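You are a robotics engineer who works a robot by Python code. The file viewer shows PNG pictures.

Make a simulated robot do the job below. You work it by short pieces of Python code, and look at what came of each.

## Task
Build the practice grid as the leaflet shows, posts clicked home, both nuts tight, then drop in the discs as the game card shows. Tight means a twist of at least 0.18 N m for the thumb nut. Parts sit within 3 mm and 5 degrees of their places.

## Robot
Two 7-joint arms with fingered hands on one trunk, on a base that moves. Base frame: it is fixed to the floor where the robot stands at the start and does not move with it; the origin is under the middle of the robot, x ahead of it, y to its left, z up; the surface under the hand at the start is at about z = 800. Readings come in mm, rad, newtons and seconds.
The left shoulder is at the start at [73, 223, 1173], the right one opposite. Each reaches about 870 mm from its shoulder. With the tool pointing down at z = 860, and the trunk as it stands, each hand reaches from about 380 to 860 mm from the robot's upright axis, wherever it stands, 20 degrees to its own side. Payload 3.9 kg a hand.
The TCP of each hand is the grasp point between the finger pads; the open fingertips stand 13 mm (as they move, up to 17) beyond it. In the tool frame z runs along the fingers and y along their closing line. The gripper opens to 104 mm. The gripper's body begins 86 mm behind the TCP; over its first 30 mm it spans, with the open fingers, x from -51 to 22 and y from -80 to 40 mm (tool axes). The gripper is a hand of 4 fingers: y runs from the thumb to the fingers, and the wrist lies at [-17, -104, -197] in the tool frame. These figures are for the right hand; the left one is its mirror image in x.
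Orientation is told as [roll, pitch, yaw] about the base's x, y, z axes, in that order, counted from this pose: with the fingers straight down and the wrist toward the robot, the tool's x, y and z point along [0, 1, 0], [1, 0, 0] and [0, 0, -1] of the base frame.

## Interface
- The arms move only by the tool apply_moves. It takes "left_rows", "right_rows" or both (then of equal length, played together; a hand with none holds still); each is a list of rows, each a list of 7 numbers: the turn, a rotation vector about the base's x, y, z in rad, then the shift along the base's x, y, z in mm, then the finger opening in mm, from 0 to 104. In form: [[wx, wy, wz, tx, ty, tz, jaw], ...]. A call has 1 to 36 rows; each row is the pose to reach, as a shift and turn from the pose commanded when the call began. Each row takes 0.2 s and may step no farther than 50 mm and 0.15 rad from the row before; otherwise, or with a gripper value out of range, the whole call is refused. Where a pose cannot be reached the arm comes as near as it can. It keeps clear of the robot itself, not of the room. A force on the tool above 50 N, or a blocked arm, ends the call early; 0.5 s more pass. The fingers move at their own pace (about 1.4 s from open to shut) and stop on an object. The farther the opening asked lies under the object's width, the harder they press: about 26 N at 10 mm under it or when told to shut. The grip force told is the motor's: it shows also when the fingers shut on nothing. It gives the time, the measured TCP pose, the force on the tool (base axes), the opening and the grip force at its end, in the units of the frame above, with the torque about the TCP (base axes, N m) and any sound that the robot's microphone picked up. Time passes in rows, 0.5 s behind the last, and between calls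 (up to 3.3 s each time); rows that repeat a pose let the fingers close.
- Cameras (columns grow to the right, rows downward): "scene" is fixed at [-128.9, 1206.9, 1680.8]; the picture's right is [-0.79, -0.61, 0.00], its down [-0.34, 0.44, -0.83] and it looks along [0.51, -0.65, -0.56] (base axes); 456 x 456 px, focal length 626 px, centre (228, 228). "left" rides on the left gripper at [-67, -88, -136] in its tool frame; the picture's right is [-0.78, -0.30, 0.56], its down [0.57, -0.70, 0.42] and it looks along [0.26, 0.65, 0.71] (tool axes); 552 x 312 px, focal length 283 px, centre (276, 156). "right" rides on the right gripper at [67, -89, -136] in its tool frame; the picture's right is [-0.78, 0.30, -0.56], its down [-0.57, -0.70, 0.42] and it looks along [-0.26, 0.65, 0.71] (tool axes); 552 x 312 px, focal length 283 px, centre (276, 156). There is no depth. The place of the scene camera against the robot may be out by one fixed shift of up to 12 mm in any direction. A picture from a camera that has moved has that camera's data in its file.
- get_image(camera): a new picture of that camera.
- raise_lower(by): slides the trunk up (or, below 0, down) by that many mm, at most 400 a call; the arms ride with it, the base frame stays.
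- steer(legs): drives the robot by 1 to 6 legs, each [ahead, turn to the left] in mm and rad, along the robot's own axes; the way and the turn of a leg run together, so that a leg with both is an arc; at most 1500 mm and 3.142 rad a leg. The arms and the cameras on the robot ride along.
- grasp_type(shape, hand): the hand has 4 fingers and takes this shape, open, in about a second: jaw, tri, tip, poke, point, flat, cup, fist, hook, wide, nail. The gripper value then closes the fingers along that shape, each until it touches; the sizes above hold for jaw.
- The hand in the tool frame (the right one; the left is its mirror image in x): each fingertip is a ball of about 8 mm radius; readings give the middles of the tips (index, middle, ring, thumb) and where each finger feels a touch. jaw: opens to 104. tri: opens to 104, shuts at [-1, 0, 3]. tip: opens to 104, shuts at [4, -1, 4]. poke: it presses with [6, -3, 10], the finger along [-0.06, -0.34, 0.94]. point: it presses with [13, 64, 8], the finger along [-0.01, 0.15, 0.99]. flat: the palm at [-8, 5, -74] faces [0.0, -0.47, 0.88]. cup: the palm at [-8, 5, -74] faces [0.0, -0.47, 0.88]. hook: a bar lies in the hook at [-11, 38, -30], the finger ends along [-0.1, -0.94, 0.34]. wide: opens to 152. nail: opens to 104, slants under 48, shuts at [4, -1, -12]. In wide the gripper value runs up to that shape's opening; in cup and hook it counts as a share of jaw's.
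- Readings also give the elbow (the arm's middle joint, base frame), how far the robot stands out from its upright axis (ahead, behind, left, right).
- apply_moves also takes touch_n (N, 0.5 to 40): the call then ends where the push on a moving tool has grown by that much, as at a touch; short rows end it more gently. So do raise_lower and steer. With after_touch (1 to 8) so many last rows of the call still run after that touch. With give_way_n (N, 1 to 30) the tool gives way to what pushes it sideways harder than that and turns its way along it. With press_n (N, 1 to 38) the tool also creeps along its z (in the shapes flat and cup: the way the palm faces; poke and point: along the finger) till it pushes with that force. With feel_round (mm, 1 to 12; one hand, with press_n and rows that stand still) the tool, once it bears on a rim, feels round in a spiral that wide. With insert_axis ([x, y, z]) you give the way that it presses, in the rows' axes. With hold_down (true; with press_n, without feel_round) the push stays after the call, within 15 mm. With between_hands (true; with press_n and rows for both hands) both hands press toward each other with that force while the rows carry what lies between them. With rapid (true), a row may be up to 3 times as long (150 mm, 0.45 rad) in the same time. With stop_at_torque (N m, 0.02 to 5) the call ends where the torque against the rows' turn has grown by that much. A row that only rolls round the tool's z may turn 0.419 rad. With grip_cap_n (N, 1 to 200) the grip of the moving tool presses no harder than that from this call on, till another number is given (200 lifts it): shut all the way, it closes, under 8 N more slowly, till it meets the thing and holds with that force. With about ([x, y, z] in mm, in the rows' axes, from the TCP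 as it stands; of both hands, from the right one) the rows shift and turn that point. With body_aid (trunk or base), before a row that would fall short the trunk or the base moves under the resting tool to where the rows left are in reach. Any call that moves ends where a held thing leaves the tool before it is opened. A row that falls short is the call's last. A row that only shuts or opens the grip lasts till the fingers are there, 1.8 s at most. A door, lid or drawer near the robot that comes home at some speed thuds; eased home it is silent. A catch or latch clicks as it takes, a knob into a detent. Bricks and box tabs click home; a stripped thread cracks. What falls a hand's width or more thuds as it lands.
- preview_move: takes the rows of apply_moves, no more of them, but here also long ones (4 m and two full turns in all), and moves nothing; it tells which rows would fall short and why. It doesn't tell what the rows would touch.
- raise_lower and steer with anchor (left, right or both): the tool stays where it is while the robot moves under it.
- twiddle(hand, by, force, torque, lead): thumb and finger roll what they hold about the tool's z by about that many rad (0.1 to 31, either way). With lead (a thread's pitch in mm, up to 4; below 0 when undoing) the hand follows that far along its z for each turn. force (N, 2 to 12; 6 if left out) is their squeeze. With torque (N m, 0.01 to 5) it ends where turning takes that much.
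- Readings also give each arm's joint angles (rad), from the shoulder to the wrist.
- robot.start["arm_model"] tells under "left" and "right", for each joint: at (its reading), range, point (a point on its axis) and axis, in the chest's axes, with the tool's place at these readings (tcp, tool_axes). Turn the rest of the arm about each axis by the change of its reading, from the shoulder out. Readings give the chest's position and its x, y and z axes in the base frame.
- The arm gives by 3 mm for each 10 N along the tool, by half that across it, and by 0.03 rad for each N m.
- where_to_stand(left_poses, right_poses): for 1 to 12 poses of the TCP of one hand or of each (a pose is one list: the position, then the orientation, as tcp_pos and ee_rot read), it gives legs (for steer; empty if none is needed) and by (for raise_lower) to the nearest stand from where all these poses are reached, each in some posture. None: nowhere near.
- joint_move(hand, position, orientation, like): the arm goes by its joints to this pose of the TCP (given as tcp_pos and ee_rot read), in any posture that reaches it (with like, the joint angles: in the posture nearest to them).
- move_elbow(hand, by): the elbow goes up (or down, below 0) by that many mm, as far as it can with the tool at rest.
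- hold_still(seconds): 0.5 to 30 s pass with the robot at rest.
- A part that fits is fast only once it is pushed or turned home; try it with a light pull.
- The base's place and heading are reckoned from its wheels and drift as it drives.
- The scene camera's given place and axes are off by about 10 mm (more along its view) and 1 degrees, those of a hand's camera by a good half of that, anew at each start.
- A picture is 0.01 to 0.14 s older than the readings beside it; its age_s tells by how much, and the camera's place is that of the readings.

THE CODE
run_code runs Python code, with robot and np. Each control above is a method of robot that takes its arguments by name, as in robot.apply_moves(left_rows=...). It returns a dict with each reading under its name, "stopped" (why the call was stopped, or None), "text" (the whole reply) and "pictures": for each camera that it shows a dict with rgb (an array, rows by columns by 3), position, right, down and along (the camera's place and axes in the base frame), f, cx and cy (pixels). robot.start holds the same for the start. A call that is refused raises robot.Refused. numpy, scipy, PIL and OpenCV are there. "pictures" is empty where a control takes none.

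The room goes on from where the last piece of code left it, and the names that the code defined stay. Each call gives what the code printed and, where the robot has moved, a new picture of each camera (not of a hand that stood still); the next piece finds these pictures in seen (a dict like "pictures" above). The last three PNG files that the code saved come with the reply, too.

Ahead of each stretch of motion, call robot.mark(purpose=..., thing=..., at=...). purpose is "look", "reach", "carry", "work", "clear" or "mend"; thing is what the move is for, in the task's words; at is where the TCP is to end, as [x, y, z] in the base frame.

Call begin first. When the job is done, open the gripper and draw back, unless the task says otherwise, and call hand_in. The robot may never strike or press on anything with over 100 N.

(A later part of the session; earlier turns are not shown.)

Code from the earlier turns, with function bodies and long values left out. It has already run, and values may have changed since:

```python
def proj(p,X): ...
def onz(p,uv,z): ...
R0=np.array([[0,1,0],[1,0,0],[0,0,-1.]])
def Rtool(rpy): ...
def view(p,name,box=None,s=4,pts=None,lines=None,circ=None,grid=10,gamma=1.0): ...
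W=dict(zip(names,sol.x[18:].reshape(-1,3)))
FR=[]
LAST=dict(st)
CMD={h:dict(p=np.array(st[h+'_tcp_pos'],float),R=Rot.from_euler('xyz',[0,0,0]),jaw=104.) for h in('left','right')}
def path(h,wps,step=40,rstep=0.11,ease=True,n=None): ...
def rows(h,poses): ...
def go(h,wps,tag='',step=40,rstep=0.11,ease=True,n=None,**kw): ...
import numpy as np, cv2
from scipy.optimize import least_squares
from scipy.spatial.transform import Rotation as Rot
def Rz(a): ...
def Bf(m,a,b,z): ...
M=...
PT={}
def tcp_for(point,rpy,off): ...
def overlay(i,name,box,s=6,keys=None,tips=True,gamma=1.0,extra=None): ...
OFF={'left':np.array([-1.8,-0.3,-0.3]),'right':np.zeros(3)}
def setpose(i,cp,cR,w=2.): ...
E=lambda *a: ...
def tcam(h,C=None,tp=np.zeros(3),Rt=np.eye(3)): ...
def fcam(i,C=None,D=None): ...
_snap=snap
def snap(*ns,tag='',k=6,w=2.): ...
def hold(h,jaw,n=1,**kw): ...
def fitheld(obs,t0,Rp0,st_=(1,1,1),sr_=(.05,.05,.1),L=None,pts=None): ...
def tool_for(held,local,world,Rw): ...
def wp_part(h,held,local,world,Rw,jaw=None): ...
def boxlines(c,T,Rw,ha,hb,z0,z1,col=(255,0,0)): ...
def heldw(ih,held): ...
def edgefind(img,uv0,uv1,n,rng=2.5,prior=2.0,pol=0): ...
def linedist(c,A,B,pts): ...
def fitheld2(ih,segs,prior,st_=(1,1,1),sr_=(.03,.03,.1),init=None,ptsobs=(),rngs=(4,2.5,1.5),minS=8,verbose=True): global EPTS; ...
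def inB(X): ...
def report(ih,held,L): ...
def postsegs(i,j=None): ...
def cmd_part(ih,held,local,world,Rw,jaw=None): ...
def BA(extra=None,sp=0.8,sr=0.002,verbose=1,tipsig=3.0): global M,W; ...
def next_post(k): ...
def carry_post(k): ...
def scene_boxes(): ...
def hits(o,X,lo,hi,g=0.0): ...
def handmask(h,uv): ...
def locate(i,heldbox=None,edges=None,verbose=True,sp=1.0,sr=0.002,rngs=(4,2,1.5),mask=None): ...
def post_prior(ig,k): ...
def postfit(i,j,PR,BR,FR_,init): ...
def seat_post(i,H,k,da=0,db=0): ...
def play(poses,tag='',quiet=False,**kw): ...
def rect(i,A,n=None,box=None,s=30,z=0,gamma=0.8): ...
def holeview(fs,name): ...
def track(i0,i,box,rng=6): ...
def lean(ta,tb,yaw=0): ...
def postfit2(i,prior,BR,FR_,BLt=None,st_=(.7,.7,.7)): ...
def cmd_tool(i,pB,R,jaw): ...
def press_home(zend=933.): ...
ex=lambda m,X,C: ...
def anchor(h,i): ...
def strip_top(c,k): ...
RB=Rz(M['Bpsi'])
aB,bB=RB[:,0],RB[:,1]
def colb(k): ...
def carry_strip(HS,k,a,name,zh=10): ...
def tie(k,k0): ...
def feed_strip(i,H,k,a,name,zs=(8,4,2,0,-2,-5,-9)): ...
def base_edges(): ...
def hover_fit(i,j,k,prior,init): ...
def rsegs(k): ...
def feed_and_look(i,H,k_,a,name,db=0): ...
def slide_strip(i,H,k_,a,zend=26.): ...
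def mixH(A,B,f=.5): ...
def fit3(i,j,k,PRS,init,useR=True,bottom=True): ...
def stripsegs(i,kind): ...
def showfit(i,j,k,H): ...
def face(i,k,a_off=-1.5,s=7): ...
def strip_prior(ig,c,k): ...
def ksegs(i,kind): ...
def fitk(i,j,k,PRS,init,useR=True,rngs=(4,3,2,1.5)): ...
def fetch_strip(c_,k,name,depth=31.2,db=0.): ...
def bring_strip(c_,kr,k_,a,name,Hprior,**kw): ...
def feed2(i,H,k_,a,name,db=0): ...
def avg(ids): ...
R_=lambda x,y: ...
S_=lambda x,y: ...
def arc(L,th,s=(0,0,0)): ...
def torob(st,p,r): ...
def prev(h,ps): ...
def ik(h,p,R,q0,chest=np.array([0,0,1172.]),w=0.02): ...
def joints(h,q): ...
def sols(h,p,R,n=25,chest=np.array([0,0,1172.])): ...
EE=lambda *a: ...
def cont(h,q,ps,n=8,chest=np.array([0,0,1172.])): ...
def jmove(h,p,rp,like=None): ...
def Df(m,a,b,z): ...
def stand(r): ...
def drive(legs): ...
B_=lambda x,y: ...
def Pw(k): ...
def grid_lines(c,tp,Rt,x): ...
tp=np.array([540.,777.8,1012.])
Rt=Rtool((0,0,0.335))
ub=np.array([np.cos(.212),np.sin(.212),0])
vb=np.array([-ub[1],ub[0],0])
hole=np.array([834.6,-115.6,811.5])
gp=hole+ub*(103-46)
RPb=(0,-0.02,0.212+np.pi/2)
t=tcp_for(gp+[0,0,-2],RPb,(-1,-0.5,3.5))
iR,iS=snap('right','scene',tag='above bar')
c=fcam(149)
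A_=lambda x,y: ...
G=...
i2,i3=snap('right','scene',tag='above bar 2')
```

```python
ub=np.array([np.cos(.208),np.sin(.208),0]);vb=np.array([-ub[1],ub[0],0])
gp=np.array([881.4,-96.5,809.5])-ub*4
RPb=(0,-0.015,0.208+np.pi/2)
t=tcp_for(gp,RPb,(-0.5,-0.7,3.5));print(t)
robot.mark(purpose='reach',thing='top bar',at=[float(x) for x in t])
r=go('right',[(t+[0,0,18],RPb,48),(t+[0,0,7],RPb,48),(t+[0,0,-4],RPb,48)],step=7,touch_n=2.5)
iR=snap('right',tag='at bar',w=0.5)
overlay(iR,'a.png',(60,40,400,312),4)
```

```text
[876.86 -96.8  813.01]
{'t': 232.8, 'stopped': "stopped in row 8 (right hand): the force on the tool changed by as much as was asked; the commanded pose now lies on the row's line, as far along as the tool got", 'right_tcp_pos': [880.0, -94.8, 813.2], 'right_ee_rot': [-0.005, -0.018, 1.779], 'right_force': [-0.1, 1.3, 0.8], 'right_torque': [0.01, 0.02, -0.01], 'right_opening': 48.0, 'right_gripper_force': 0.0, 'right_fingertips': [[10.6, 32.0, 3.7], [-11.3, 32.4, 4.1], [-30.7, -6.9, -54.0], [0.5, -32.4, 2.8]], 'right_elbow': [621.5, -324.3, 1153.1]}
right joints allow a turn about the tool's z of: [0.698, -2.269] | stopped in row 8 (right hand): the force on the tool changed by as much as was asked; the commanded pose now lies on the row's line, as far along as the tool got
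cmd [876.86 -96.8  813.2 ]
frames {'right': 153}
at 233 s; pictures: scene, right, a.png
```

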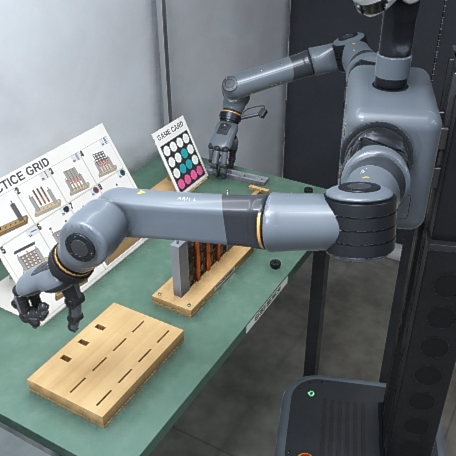

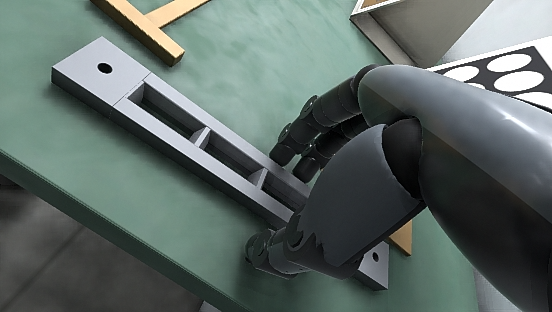

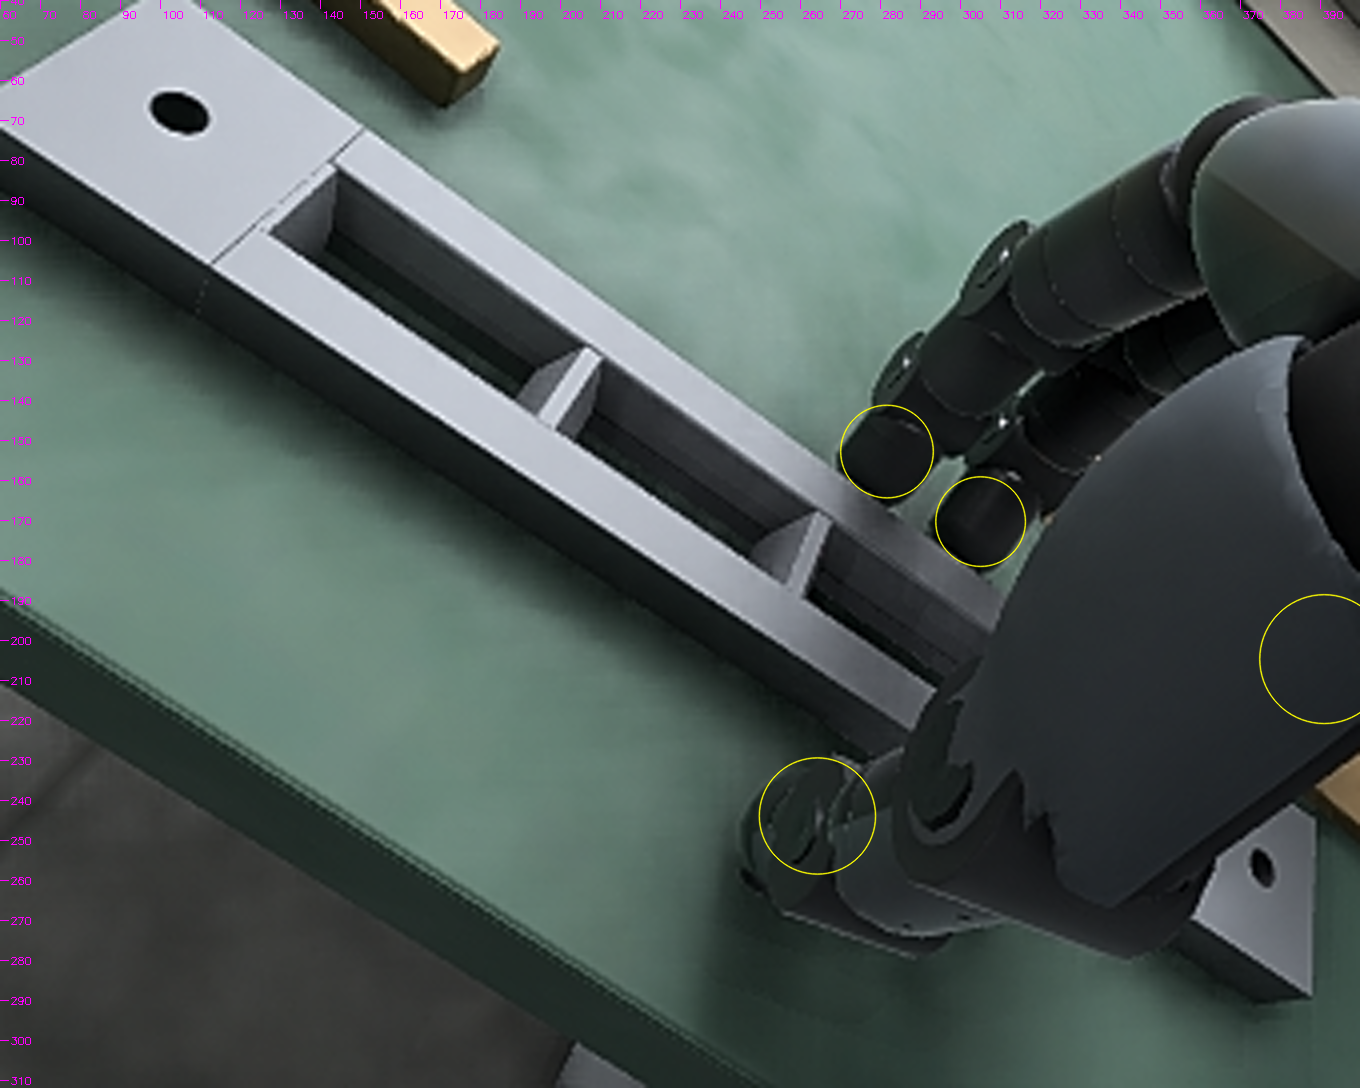

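```python
r=hold('right',20,n=3,press_n=2,grip_cap_n=20)
c0=CMD['right']['p'].copy()
robot.mark(purpose='carry',thing='top bar',at=[float(c0[0]),float(c0[1]),float(c0[2]+30)])
r=go('right',[(c0+[0,0,12],None,20),(c0+[-6,-3,32],None,20)],step=9)
iR=snap('right',tag='bar lifted',w=0.5)
overlay(iR,'a.png',(30,10,420,312),4)
```

```text
{'t': 234.9, 'stopped': None, 'right_tcp_pos': [879.7, -94.7, 812.9], 'right_ee_rot': [-0.005, -0.018, 1.776], 'right_force': [-0.5, -0.4, 2.9], 'right_mean force': [-0.8, -0.02, 2.69], 'right_torque': [-0.02, 0.0, 0.01], 'right_opening': 27.0, 'right_gripper_force': 19.0, 'right_fingertips': [[9.4, 20.3, 3.7], [-11.3, 20.7, 3.9], [-30.3, -5.8, -63.1], [-0.3, -23.1, 2.7]], 'right_touch': [[9.4, 15.0, 4.5], [-11.3, 14.6, 3.4], None, [0.0, -18.9, 4.0]], 'right_elbow': [622.6, -325.3, 1153.5]}
right joints allow a turn about the tool's z of: [0.698, -2.269]
cmd [879.7 -94.7 812.9]
{'t': 236.6, 'stopped': None, 'right_tcp_pos': [873.8, -100.5, 845.9], 'right_ee_rot': [0.001, -0.015, 1.778], 'right_force': [-1.0, -0.1, -0.3], 'right_torque': [-0.01, -0.01, 0.03], 'right_opening': 27.0, 'right_gripper_force': 18.4, 'right_fingertips': [[9.4, 20.3, 3.7], [-11.3, 20.7, 3.9], [-30.2, -5.2, -63.3], [-0.3, -23.1, 2.7]], 'right_touch': [[9.3, 15.6, 3.3], [-11.3, 16.1, 2.8], None, [-0.8, -18.2, 3.5]], 'right_elbow': [616.1, -331.1, 1180.4]}
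right joints allow a turn about the tool's z of: [0.698, -2.269]
cmd [873.7 -97.7 844.9]
frames {'right': 154}
at 237 s; pictures: scene, right, a.png
```

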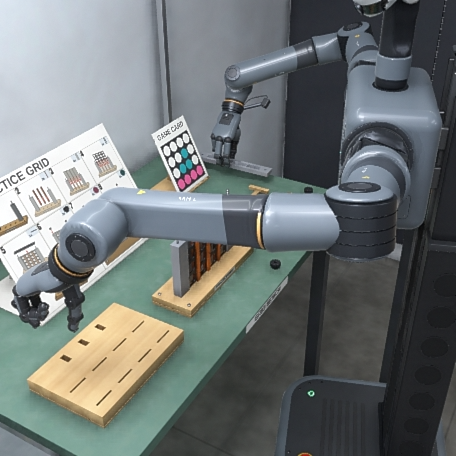

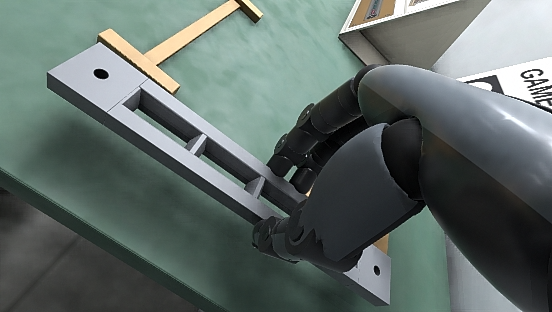

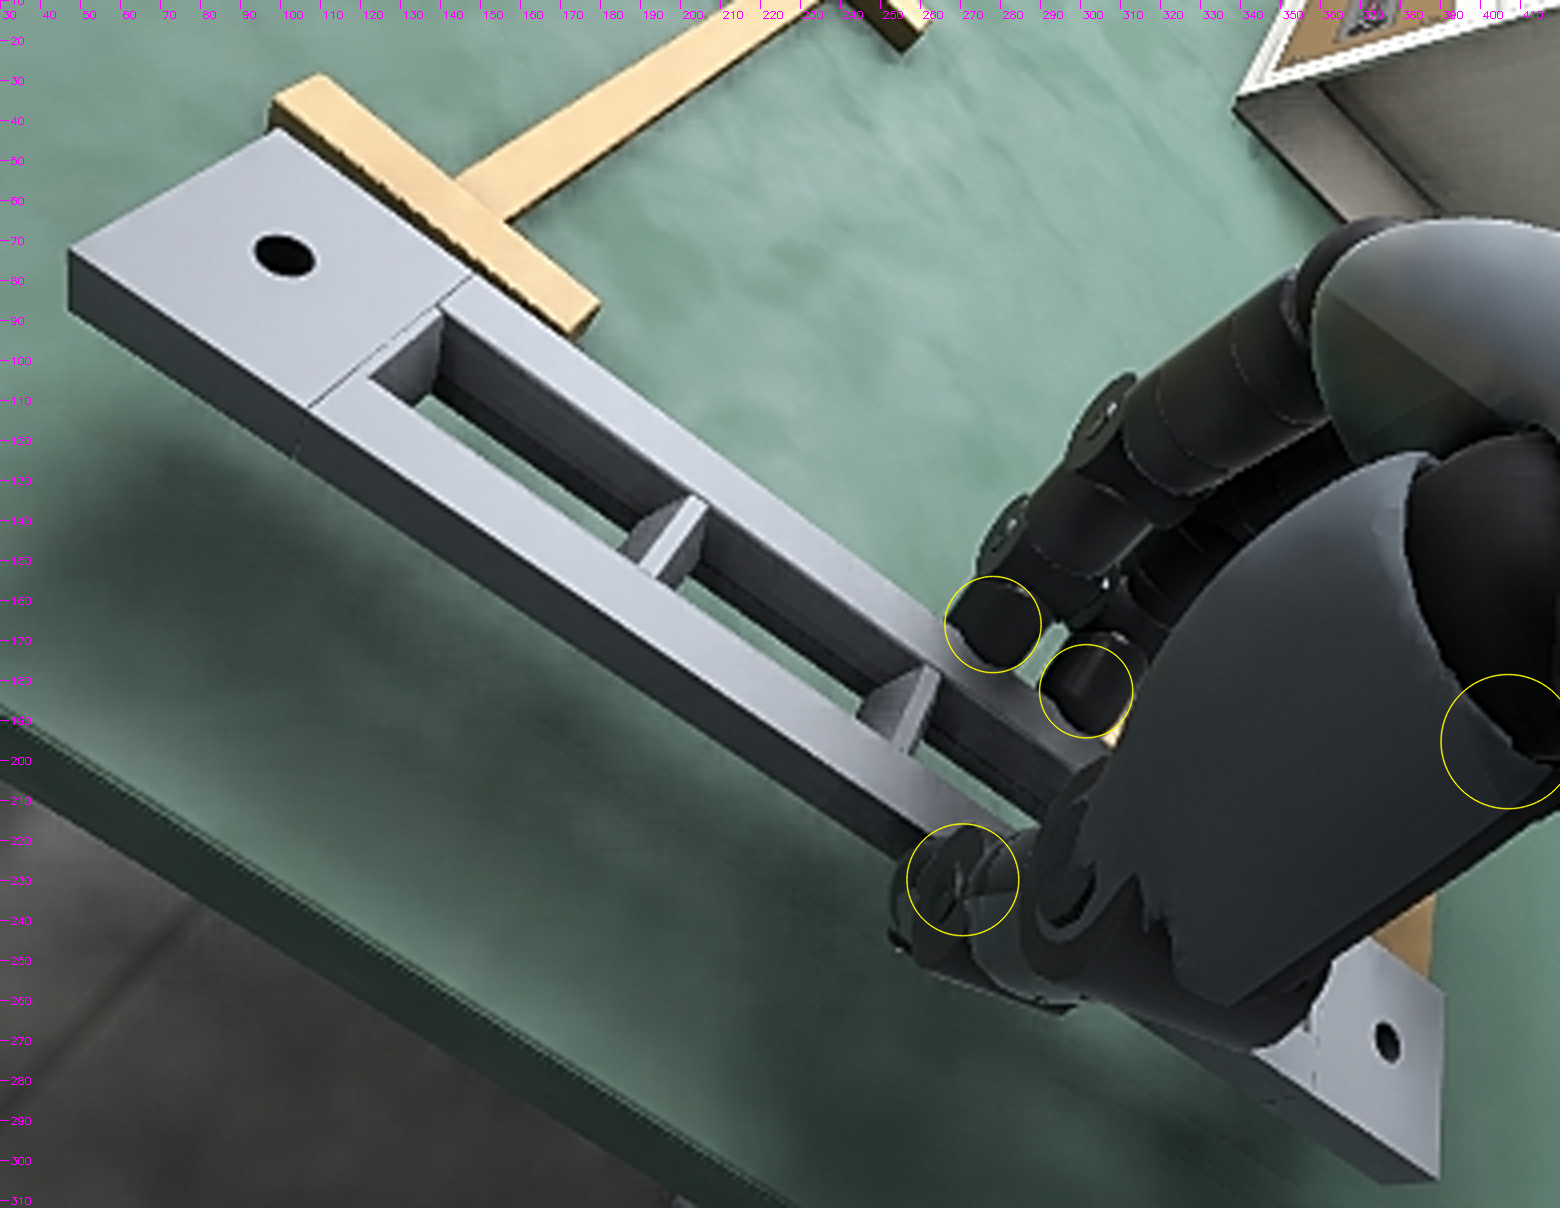

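```python
def blob(i,uv,r=9,dark=True):
    im=FR[i]['p']['rgb'].astype(float).mean(2);x0,y0=int(uv[0]),int(uv[1])
    sub=im[y0-r:y0+r+1,x0-r:x0+r+1];bg=np.percentile(sub,80);fg=np.percentile(sub,3)
    w=np.clip(((bg-sub)/(bg-fg)-.25)/.5,0,1)
    from scipy.ndimage import label
    lb,n=label(w>0);w=w*(lb==lb[r,r]);Y,X=np.mgrid[-r:r+1,-r:r+1]
    return np.array([x0+.5+(w*X).sum()/w.sum(),y0+.5+(w*Y).sum()/w.sum()]),w.sum()
A_=lambda x,y:np.array((30+x/4,10+y/4))
hL,aL=blob(154,A_(284,255),11);hR,aR=blob(154,A_(1387,1042),7);print(hL,A_(284,255),hR,A_(1387,1042))
ob=[(lambda d:(d[1],d[0],0),A_(278,126)),(lambda d:(-d[1],d[0],0),A_(68,250)),(lambda d:(-d[1],d[0],-d[2]),A_(68,310)),(lambda d:(0,102.9,0),hL),(lambda d:(0,-102.9,0),hR),
(lambda d:(d[1],-d[0],0),A_(1445,994)),(lambda d:(-d[1],-d[0],0),A_(1440,1178)),(lambda d:(-d[1],-d[0],-d[2]),A_(1388,1184)),
(lambda d:(d[3],43.5,0),A_(700,500)),(lambda d:(-d[3],43.5,0),A_(648,574)),(lambda d:(d[3],0,0),A_(932,670)),(lambda d:(-d[3],0,0),A_(904,749))]
ct=tcam('right')
def res(x):
    R=R0@Rot.from_rotvec(x[3:6]).as_matrix();return np.concatenate([proj(ct,x[:3]+R@np.array(f(x[6:]),float))-uv for f,uv in ob])
s=least_squares(res,np.r_[0,0,2,0,0,0,116,17,10,7.5],x_scale='jac');print(s.x[:3],np.degrees(s.x[3:6]),s.x[6:],s.fun.round(1))
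J=s.jac;print('sd',0.3*np.sqrt(np.diag(np.linalg.inv(J.T@J))))
HB=(s.x[:3],R0@Rot.from_rotvec(s.x[3:6]).as_matrix());BD=s.x[6:]
th=np.linspace(0,2*np.pi,60)
for nm,b,ar in(('L',102.9,aL),('R',-102.9,aR)):
    uv=proj(ct,HB[0]+(HB[1]@np.stack([np.cos(th),b+np.sin(th),0*th])).T);A1=cv2.contourArea(uv.astype(np.float32));print(nm,'hole dia',2*np.sqrt(ar/A1))
view(FR[145]['p'],'a.png',(345,105,405,165),16)
c=fcam(145);print('mm/px',((PT['studL'](M)-c['position'])@c['along'])/283.4)
```

```text
[101.14  74.01] [101.    73.75] [376.92 270.58] [376.75 270.5 ]
[16.3  -3.43  1.88] [-0.56  0.87 -1.46] [116.75  16.78  11.     7.7 ] [-0.1  0.7 -0.2 -0.2 -0.  -0.5 -0.1  0.3  0.3 -0.1  0.2 -0.4 -0.1  0.3 -0.5 -0.   0.3  0.2  0.  -0.4  1.   0.2 -0.7 -0.1]
sd [0.08 0.13 0.18 0.   0.01 0.   0.15 0.08 0.21 0.11]
L hole dia 6.494525705385259
R hole dia 6.361475219331365
mm/px 0.7279711376165271
at 237 s; pictures: a.png
```

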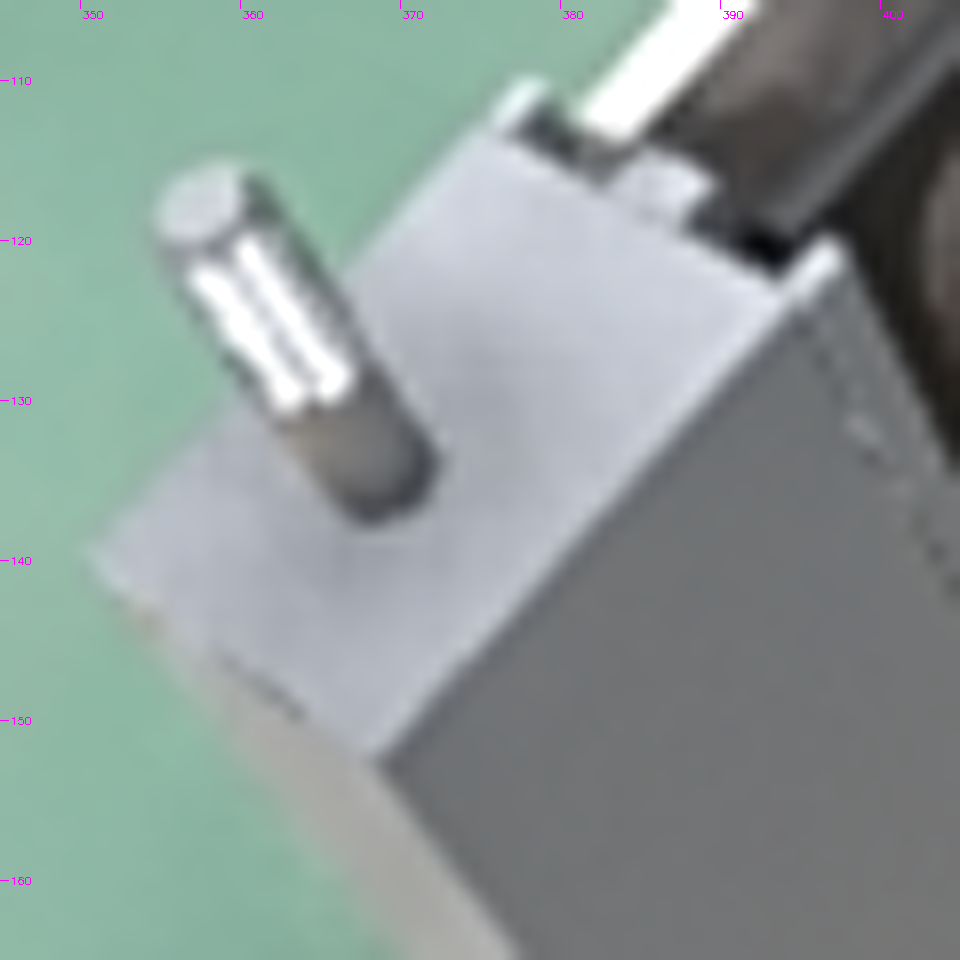

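```python
print('hole in frame 153',onz(fcam(153),(104.8,68.2),812))
s1=stand(LAST);S2=arc(-155,-0.265,s1);print(S2)
tp,Rr=tool_for(HB,(0,0,0),Bf(M,-4,0,M['sH']+11+30),RB);print(tp,Rr.as_euler('xyz'))
q,Rq=torob(S2,tp,Rr.as_euler('xyz'));print(q)
pe=Rz(s1[2])@q+[s1[0],s1[1],0];Re=Rot.from_rotvec([0,0,s1[2]])*Rq;print(pe,Re.as_euler('xyz'))
wps=[((845,-112,915),(0,-0.015,1.68),20),((790,-40,1000),(0,-0.015,1.35),20),((745,150,1028),(0,-0.015,0.95),20),(pe,Re,20)]
ps=path('right',wps,42,0.1,True,None);print(len(ps))
pv=robot.preview_move(right_rows=rows('right',ps));print(pv['text'])
if 'every row is in reach' in pv['text']:
    robot.mark(purpose='carry',thing='top bar',at=[float(x) for x in tp])
    r=play({'right':ps})
    if not r['stopped']: r=drive([[-155,-0.265]])
```

```text
hole in frame 153 [ 761.32 -116.96  812.  ]
(np.float64(133.95583344524704), np.float64(16.943443266332228), np.float64(0.21999999999999997))
[ 611.1   311.73 1021.54] [ 0.01 -0.02  0.16]
[ 529.97  183.56 1021.54]
[ 662.28  479.76 1021.54] [ 0.01 -0.02  0.42]
20
right hand would fall short: row 10, 14, 15, 16, 17, 18, 19, 20 (row 10: joint 1, 4 at its end (1 is at the shoulder); short by 20.0 mm and 0.035 rad; another posture of the arm reaches the last pose; with body_aid the robot looks for a place from which the rows are in reach)
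right fingertips at the last pose, as now bent (base frame): [[676.0, 495.0, 1018.0], [685.0, 476.0, 1018.0], [668.0, 447.0, 1085.0], [639.0, 468.0, 1018.0]]
at 237 s; pictures: scene
```

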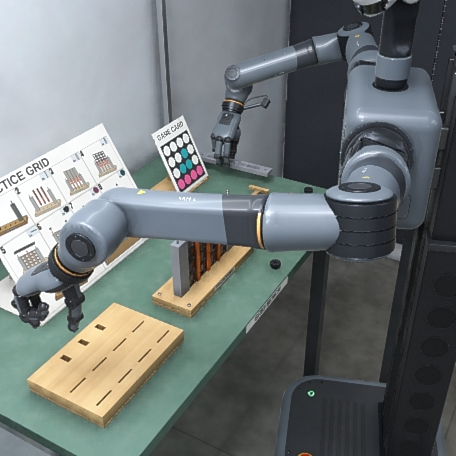

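```python
wps=[((858,-108,905),(0,-0.015,1.72),20),((862,-60,1005),(0,-0.015,1.55),20)]
ps=path('right',wps,38,0.1,True,None);print(len(ps))
pv=robot.preview_move(right_rows=rows('right',ps));print(pv['text'])
if 'every row is in reach' in pv['text']:
    robot.mark(purpose='carry',thing='top bar',at=[float(x) for x in tp])
    r=play({'right':ps})
    if not r['stopped']: r=drive([[-155,-0.265]])
    iR,iL,iS=snap('right','left','scene',tag='after reverse')
```

```text
7
every row is in reach
right fingertips at the last pose, as now bent (base frame): [[852.0, -41.0, 1001.0], [872.0, -41.0, 1001.0], [891.0, -69.0, 1069.0], [860.0, -86.0, 1001.0]]
{'t': 238.6, 'stopped': None, 'right_tcp_pos': [861.2, -60.8, 1003.0], 'right_ee_rot': [-0.001, -0.02, 1.551], 'right_force': [-0.3, 0.9, -0.3], 'right_torque': [-0.02, -0.04, 0.01], 'right_opening': 27.0, 'right_gripper_force': 18.8, 'right_fingertips': [[9.4, 20.3, 3.7], [-11.3, 20.7, 3.9], [-30.2, -5.2, -63.3], [-0.3, -23.1, 2.7]], 'right_touch': [[9.7, 15.7, 4.3], [-11.6, 15.5, 3.2], None, [0.6, -17.5, 2.9]], 'right_elbow': [576.4, -306.2, 1319.2]}
right joints allow a turn about the tool's z of: [0.698, -2.618]
cmd [ 862.  -60. 1005.]
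t: 240.6
left_tcp_pos: [557.4, 634.1, 1013.5]
left_ee_rot: [-0.004, 0.0, 0.081]
left_force: [0.8, 0.2, 0.1]
left_torque: [-0.02, -0.03, 0.01]
left_opening: 43.5
left_gripper_force: 0.0
left_shape: tri
left_fingertips: [[-9.0, 30.5, 3.1], [11.2, 29.9, 4.1], [29.8, -7.0, -54.1], [0.1, -31.2, 2.9]]
left_joint angles: [0.304, 1.833, -0.377, 1.74, 1.819, -0.806, 0.009]
left_elbow: [119.4, 527.9, 1241.9]
right_tcp_pos: [661.0, -258.5, 1002.1]
right_ee_rot: [-0.001, -0.019, 1.297]
right_force: [0.7, 0.2, -0.9]
right_torque: [0.0, -0.01, -0.03]
right_opening: 27.0
right_gripper_force: 18.9
right_shape: tri
right_fingertips: [[9.4, 20.3, 3.7], [-11.3, 20.7, 3.9], [-30.2, -5.2, -63.3], [-0.3, -23.1, 2.7]]
right_touch: [[9.2, 16.2, 3.9], [-10.3, 15.1, 3.4], -, [-0.9, -18.3, 3.1]]
right_joint angles: [0.227, 2.133, -0.386, 1.93, 2.705, -0.922, -1.189]
right_elbow: [325.2, -422.3, 1318.2]
trunk travel left (down, up): [-621.0, 319.0]
robot x, y, heading: [127.0, 15.4, 0.233]
stands out: [628.0, 240.0, 579.0, 544.0]
chest position: [129.3, 14.0, 1167.8]
chest axes: [[0.973, 0.2308, -0.0009], [-0.2308, 0.973, 0.0002], [0.0009, 0.0, 1.0]]
left [ 554.8   635.84 1012.  ] [-0.    0.    0.08]
right [ 659.1  -256.15 1005.  ] [-0.   -0.01  1.3 ]
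frames {'right': 155, 'left': 156, 'scene': 157}
at 241 s; pictures: scene, right, left
```

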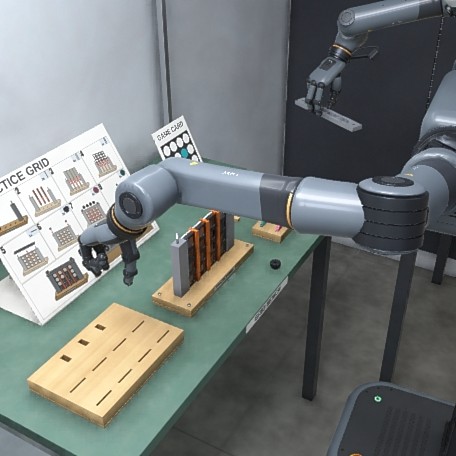

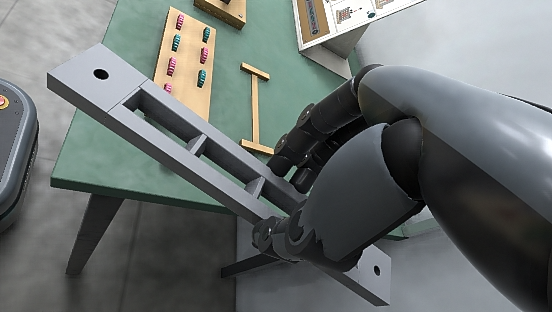

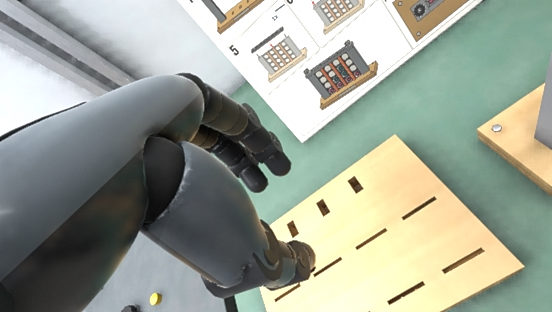

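```python
def mark_pts(i,keys): 
    c=fcam(i);return [proj(c,Pw(k)) for k in keys]
kL=['baseBL','screwBL','rackBR','rackFR','leafBL','eLbBo','lf2']
kR=['dBL','dFL','dBR','baseBR','screwBR','leafBR','tabFR','iLFL','iLBR','eRbBo']
view(FR[156]['p'],'a.png',(290,0,552,290),5,pts=mark_pts(156,kL))
view(FR[155]['p'],'b.png',(40,0,320,200),5,pts=mark_pts(155,kR))
print(mark_pts(156,kL),mark_pts(155,kR))
```

```text
[array([475.7 , 122.39]), array([495.54, 121.5 ]), array([394.19, 128.24]), array([522.86, 257.67]), array([301.93, 138.68]), array([532.49, 130.83]), array([417.84,  28.83])] [array([217.74,  31.44]), array([172.32,   8.13]), array([209.67, 127.67]), array([247.55,  24.62]), array([242.56,  17.27]), array([300.75,  53.07]), array([ 53.24, 179.69]), array([244.54,  64.26]), array([271.57,  79.81]), array([229.75,   6.62])]
at 241 s; pictures: a.png, b.png
```

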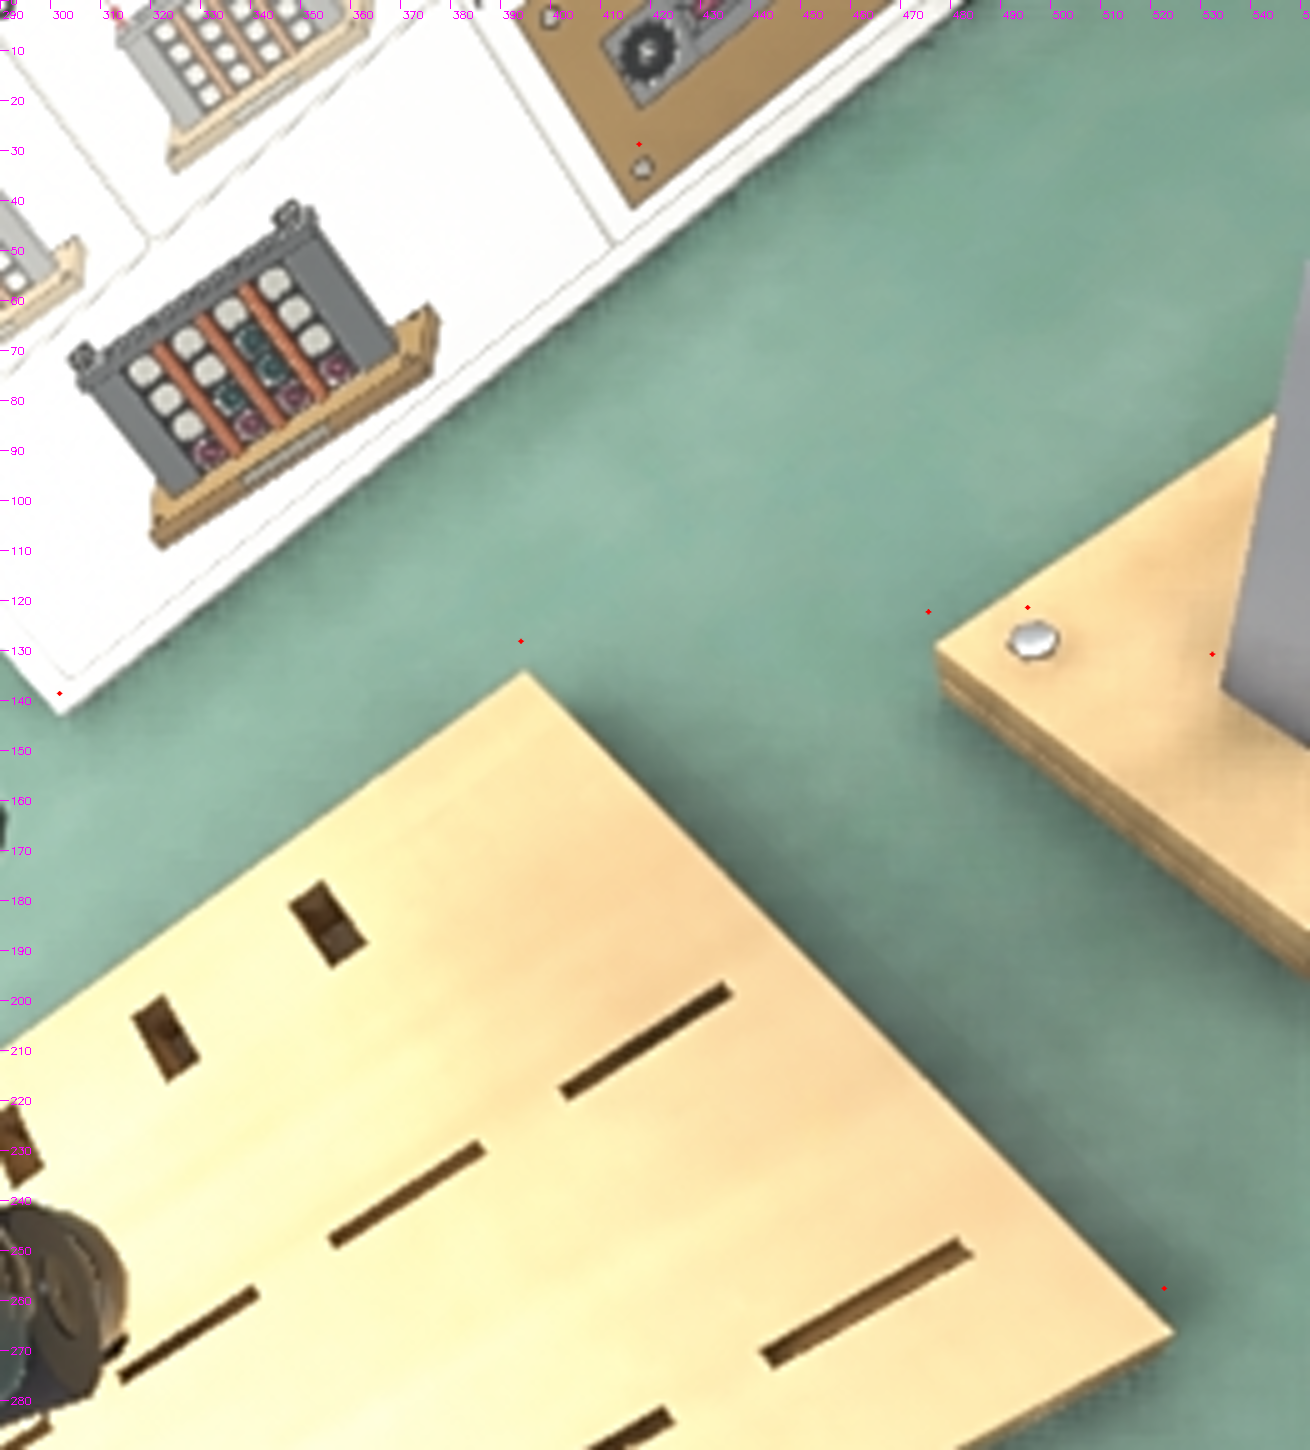

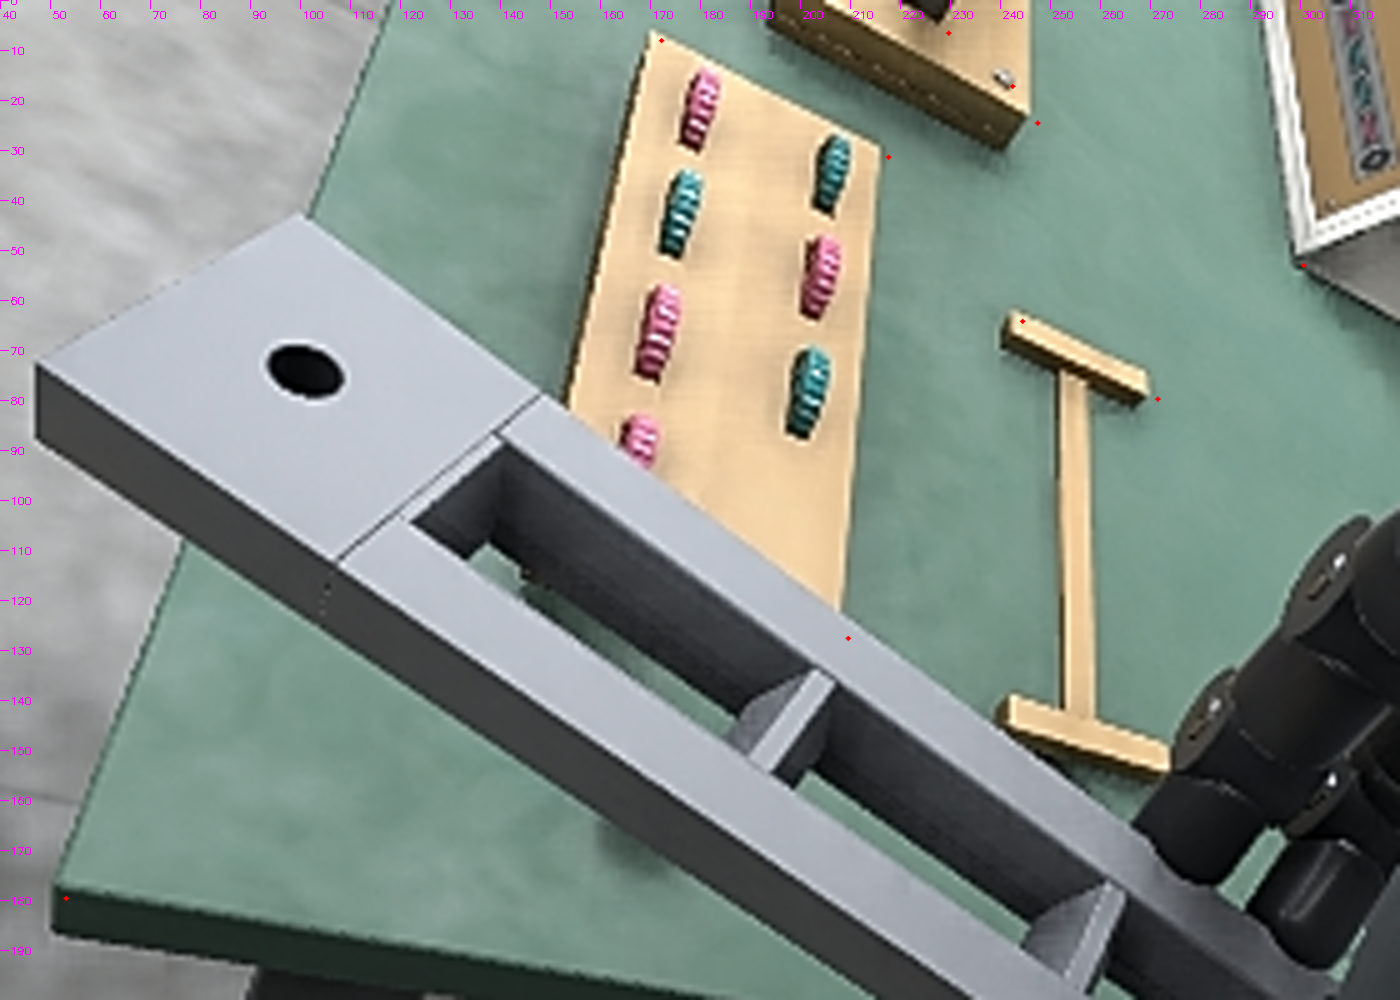

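```python
for i,h in((155,'right'),(156,'left')): setpose(i,CMD[h]['p'],CMD[h]['R'],0.3)
oL={k:np.array((290+x/5,y/5)) for k,(x,y) in dict(baseBL=(934,647),screwBL=(1033,638),rackBR=(525,668),rackFR=(1177,1333),leafBL=(61,716),eLbBo=(1221,689),lf2=(642,167)).items()}
oR={k:np.array((40+x/5,y/5)) for k,(x,y) in dict(dBL=(882,148),dFL=(652,30),baseBR=(1030,113),screwBR=(1004,77),leafBR=(1297,257),tabFR=(54,885),iLFL=(1013,311),iLBR=(1149,386)).items()}
C0=np.array([M['Bx'],M['By'],0])
G_=lambda x,X:C0+Rz(x[3])@(X-C0)+x[:3]
def res(x): return np.concatenate([proj(fcam(i),G_(x,Pw(k)))-uv for i,o in((156,oL),(155,oR)) for k,uv in o.items()]+[[x[2]/2]])
s=least_squares(res,np.zeros(4),x_scale='jac');print(s.x[:3],s.x[3]*1000,s.fun.round(1))
GS=[np.eye(3),np.zeros(3)]
def reframe(x,upto):
    global RB,aB,bB
    R=Rz(x[3]);g=lambda X:C0+R@(np.asarray(X,float)-C0)+[x[0],x[1],0]
    for P in 'BKD':
        v=g([M[P+'x'],M[P+'y'],0]);M[P+'x'],M[P+'y']=v[:2];M[P+'psi']+=x[3]
    for k in W: W[k]=g(W[k])
    for i,f in enumerate(FR):
        if f['n']=='scene':
            p=f['p'];p['position']=g(p['position'])
            for k in('right','down','along'): p[k]=R@np.array(p[k])
        elif i<upto and 'tp' in f: f['tp']=g(f['tp']);f['Rt']=R@f['Rt']
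    GS[0]=R@GS[0];GS[1]=g(GS[1])
    RB=Rz(M['Bpsi']);aB,bB=RB[:,0],RB[:,1]
print([i for i,f in enumerate(FR) if f['n']!='scene' and 'tp' not in f], len({id(f['p']) for f in FR}),len(FR))
reframe(s.x,147)
_snap0=_snap
def _snap(*ns,tag='',k=4):
    o=_snap0(*ns,tag=tag,k=k)
    for i in np.atleast_1d(o):
        if FR[i]['n']=='scene':
            p=FR[i]['p'];p['position']=GS[0]@np.array(p['position'])+GS[1]
            for kk in('right','down','along'): p[kk]=GS[0]@np.array(p[kk])
    return o
print({k:M[k] for k in('Bx','By','Bz','Bpsi','Dx','Dy','Dpsi')},W['nut'],W['nut2'])
```

```text
[-4.09  2.37 -0.52] 4.684553910020378 [-0.  -1.   0.2  0.1 -0.3  0.2  0.2 -0.1 -0.4  0.1 -0.1 -0.3 -0.6  0.1 -0.8 -0.3 -0.4 -0.  -0.5  0.  -0.3 -0.1 -0.5 -0.2  0.3  0.   0.   0.  -0.1  0.5 -0.3]
[] 158 158
{'Bx': np.float64(605.0151174998454), 'By': np.float64(330.2075168123258), 'Bz': np.float64(822.2427679755623), 'Bpsi': np.float64(0.1383834760675059), 'Dx': np.float64(598.2250592189614), 'Dy': np.float64(16.429180169045623), 'Dpsi': np.float64(0.13845165096550516)} [497.95 205.54 815.4 ] [ 621.65 -139.    815.76]
at 241 s; pictures: none, as the robot has not moved
```

```python
for h in CMD:
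    CMD[h]['p']=np.array(LAST[h+'_tcp_pos'])*0.6+CMD[h]['p']*0.4;OFF[h]=np.zeros(3)
print(CMD['right']['p'],CMD['left']['p'])
tp,Rr=tool_for(HB,(0,0,-11),Bf(M,0,0,M['sH']+9),RB);print(tp,Rr.as_euler('xyz'))
wps=[((735,-60,1025),(0,-0.015,0.8),20),((680,160,1028),(0,-0.015,0.3),20),(tp+[3,-12,16],Rr,20),(tp,Rr,20)]
ps=path('right',wps,42,0.1,True,None);print(len(ps))
pl=path('left',[((560,528,990),(0,0,-0.1),43.5)],40,0.1,True,10)
pv=robot.preview_move(right_rows=rows('right',ps),left_rows=rows('left',pl+[pl[-1]]*(len(ps)-10)));print(pv['text'])
if 'every row is in reach' in pv['text']:
    robot.mark(purpose='carry',thing='top bar',at=[float(x) for x in tp])
    r=play({'right':ps,'left':pl})
    iR,iL,iS=snap('right','left','scene',tag='bar over studs',w=0.5)
```

```text
[ 660.24 -257.56 1003.26] [ 556.36  634.8  1012.9 ]
[ 611.04  314.66 1000.54] [ 0.01 -0.02  0.16]
17
every row is in reach
left fingertips at the last pose, as now bent (base frame): [[589.0, 515.0, 987.0], [591.0, 535.0, 987.0], [556.0, 558.0, 1044.0], [530.0, 530.0, 988.0]]
right fingertips at the last pose, as now bent (base frame): [[630.0, 326.0, 997.0], [633.0, 306.0, 997.0], [609.0, 283.0, 1064.0], [587.0, 310.0, 997.0]]
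{'t': 244.5, 'stopped': None, 'right_tcp_pos': [607.0, 313.0, 998.6], 'right_ee_rot': [0.005, -0.019, 0.165], 'right_force': [0.6, -0.9, -0.9], 'right_torque': [-0.03, -0.02, 0.04], 'right_opening': 27.0, 'right_gripper_force': 18.7, 'right_fingertips': [[9.4, 20.3, 3.7], [-11.3, 20.7, 3.9], [-30.2, -5.2, -63.3], [-0.3, -23.1, 2.7]], 'right_touch': [[8.8, 16.3, 4.3], [-10.9, 15.4, 2.3], None, [-0.2, -18.3, 2.7]], 'right_elbow': [534.5, -67.5, 1146.5]}
left joints allow a turn about the tool's z of: [3.142, -1.047] | right joints allow a turn about the tool's z of: [1.047, -2.618]
cmd [ 611.04  314.66 1000.54]
{'t': 244.5, 'stopped': None, 'left_tcp_pos': [560.2, 527.0, 990.9], 'left_ee_rot': [-0.005, 0.001, -0.105], 'left_force': [0.0, -0.8, -0.6], 'left_torque': [0.03, -0.01, 0.0], 'left_opening': 43.4, 'left_gripper_force': 0.0, 'left_fingertips': [[-9.0, 30.5, 3.1], [11.1, 29.1, 3.5], [29.8, -7.0, -54.1], [-0.2, -30.7, 3.5]], 'left_elbow': [115.2, 522.0, 1261.2]}
left joints allow a turn about the tool's z of: [3.142, -1.047] | right joints allow a turn about the tool's z of: [1.047, -2.618]
cmd [560. 528. 990.]
frames {'right': 158, 'left': 159, 'scene': 160}
at 245 s; pictures: scene, right, left
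```

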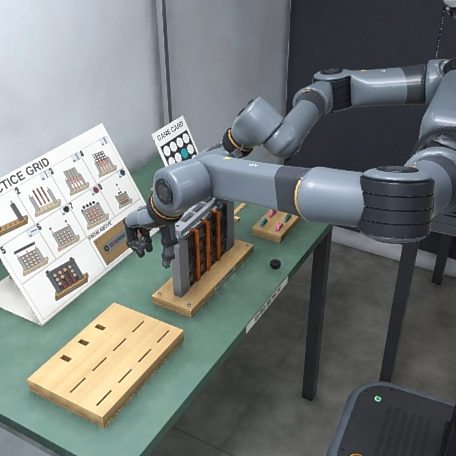

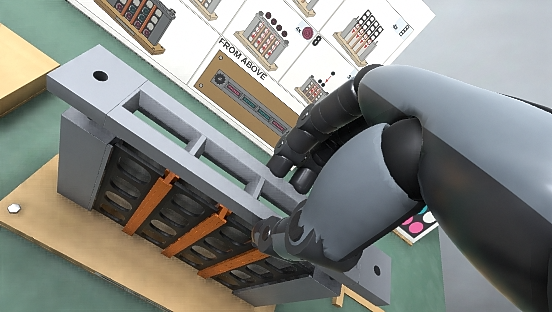

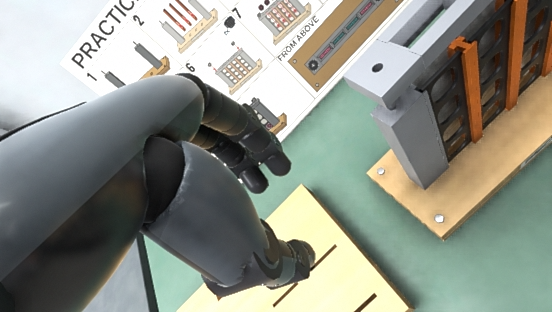

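```python
def barlines(c,T,Rw): return boxlines(c,T,Rw,BD[1],BD[0],-BD[2],0,(0,255,255))
T,Rw=heldw(158,HB);print(inB(T+Rw@[0,102.9,-11]),inB(T+Rw@[0,-102.9,-11]))
kk=['baseBL','screwBL','screwFL','baseFL','eLtFo','eLtFi','eLtBo','eLbFo','eLbFi','eLbBo','eRtFo','eRtFi','eRbFi','eRbFo','studbL','studbR','q1FL','q1FR','q2FL','q2FR','q3FL','q3FR']
overlay(158,'a.png',(0,30,200,260),6,keys=kk,tips=False,gamma=0.75)
overlay(158,'b.png',(190,180,410,312),7,keys=kk,tips=False,gamma=0.7)
overlay(159,'c.png',(330,0,552,250),6,keys=kk,tips=False,gamma=0.85)
```

```text
[ -2.52 102.06 164.05] [  -2.42 -103.74  164.49]
at 245 s; pictures: a.png, b.png, c.png
```

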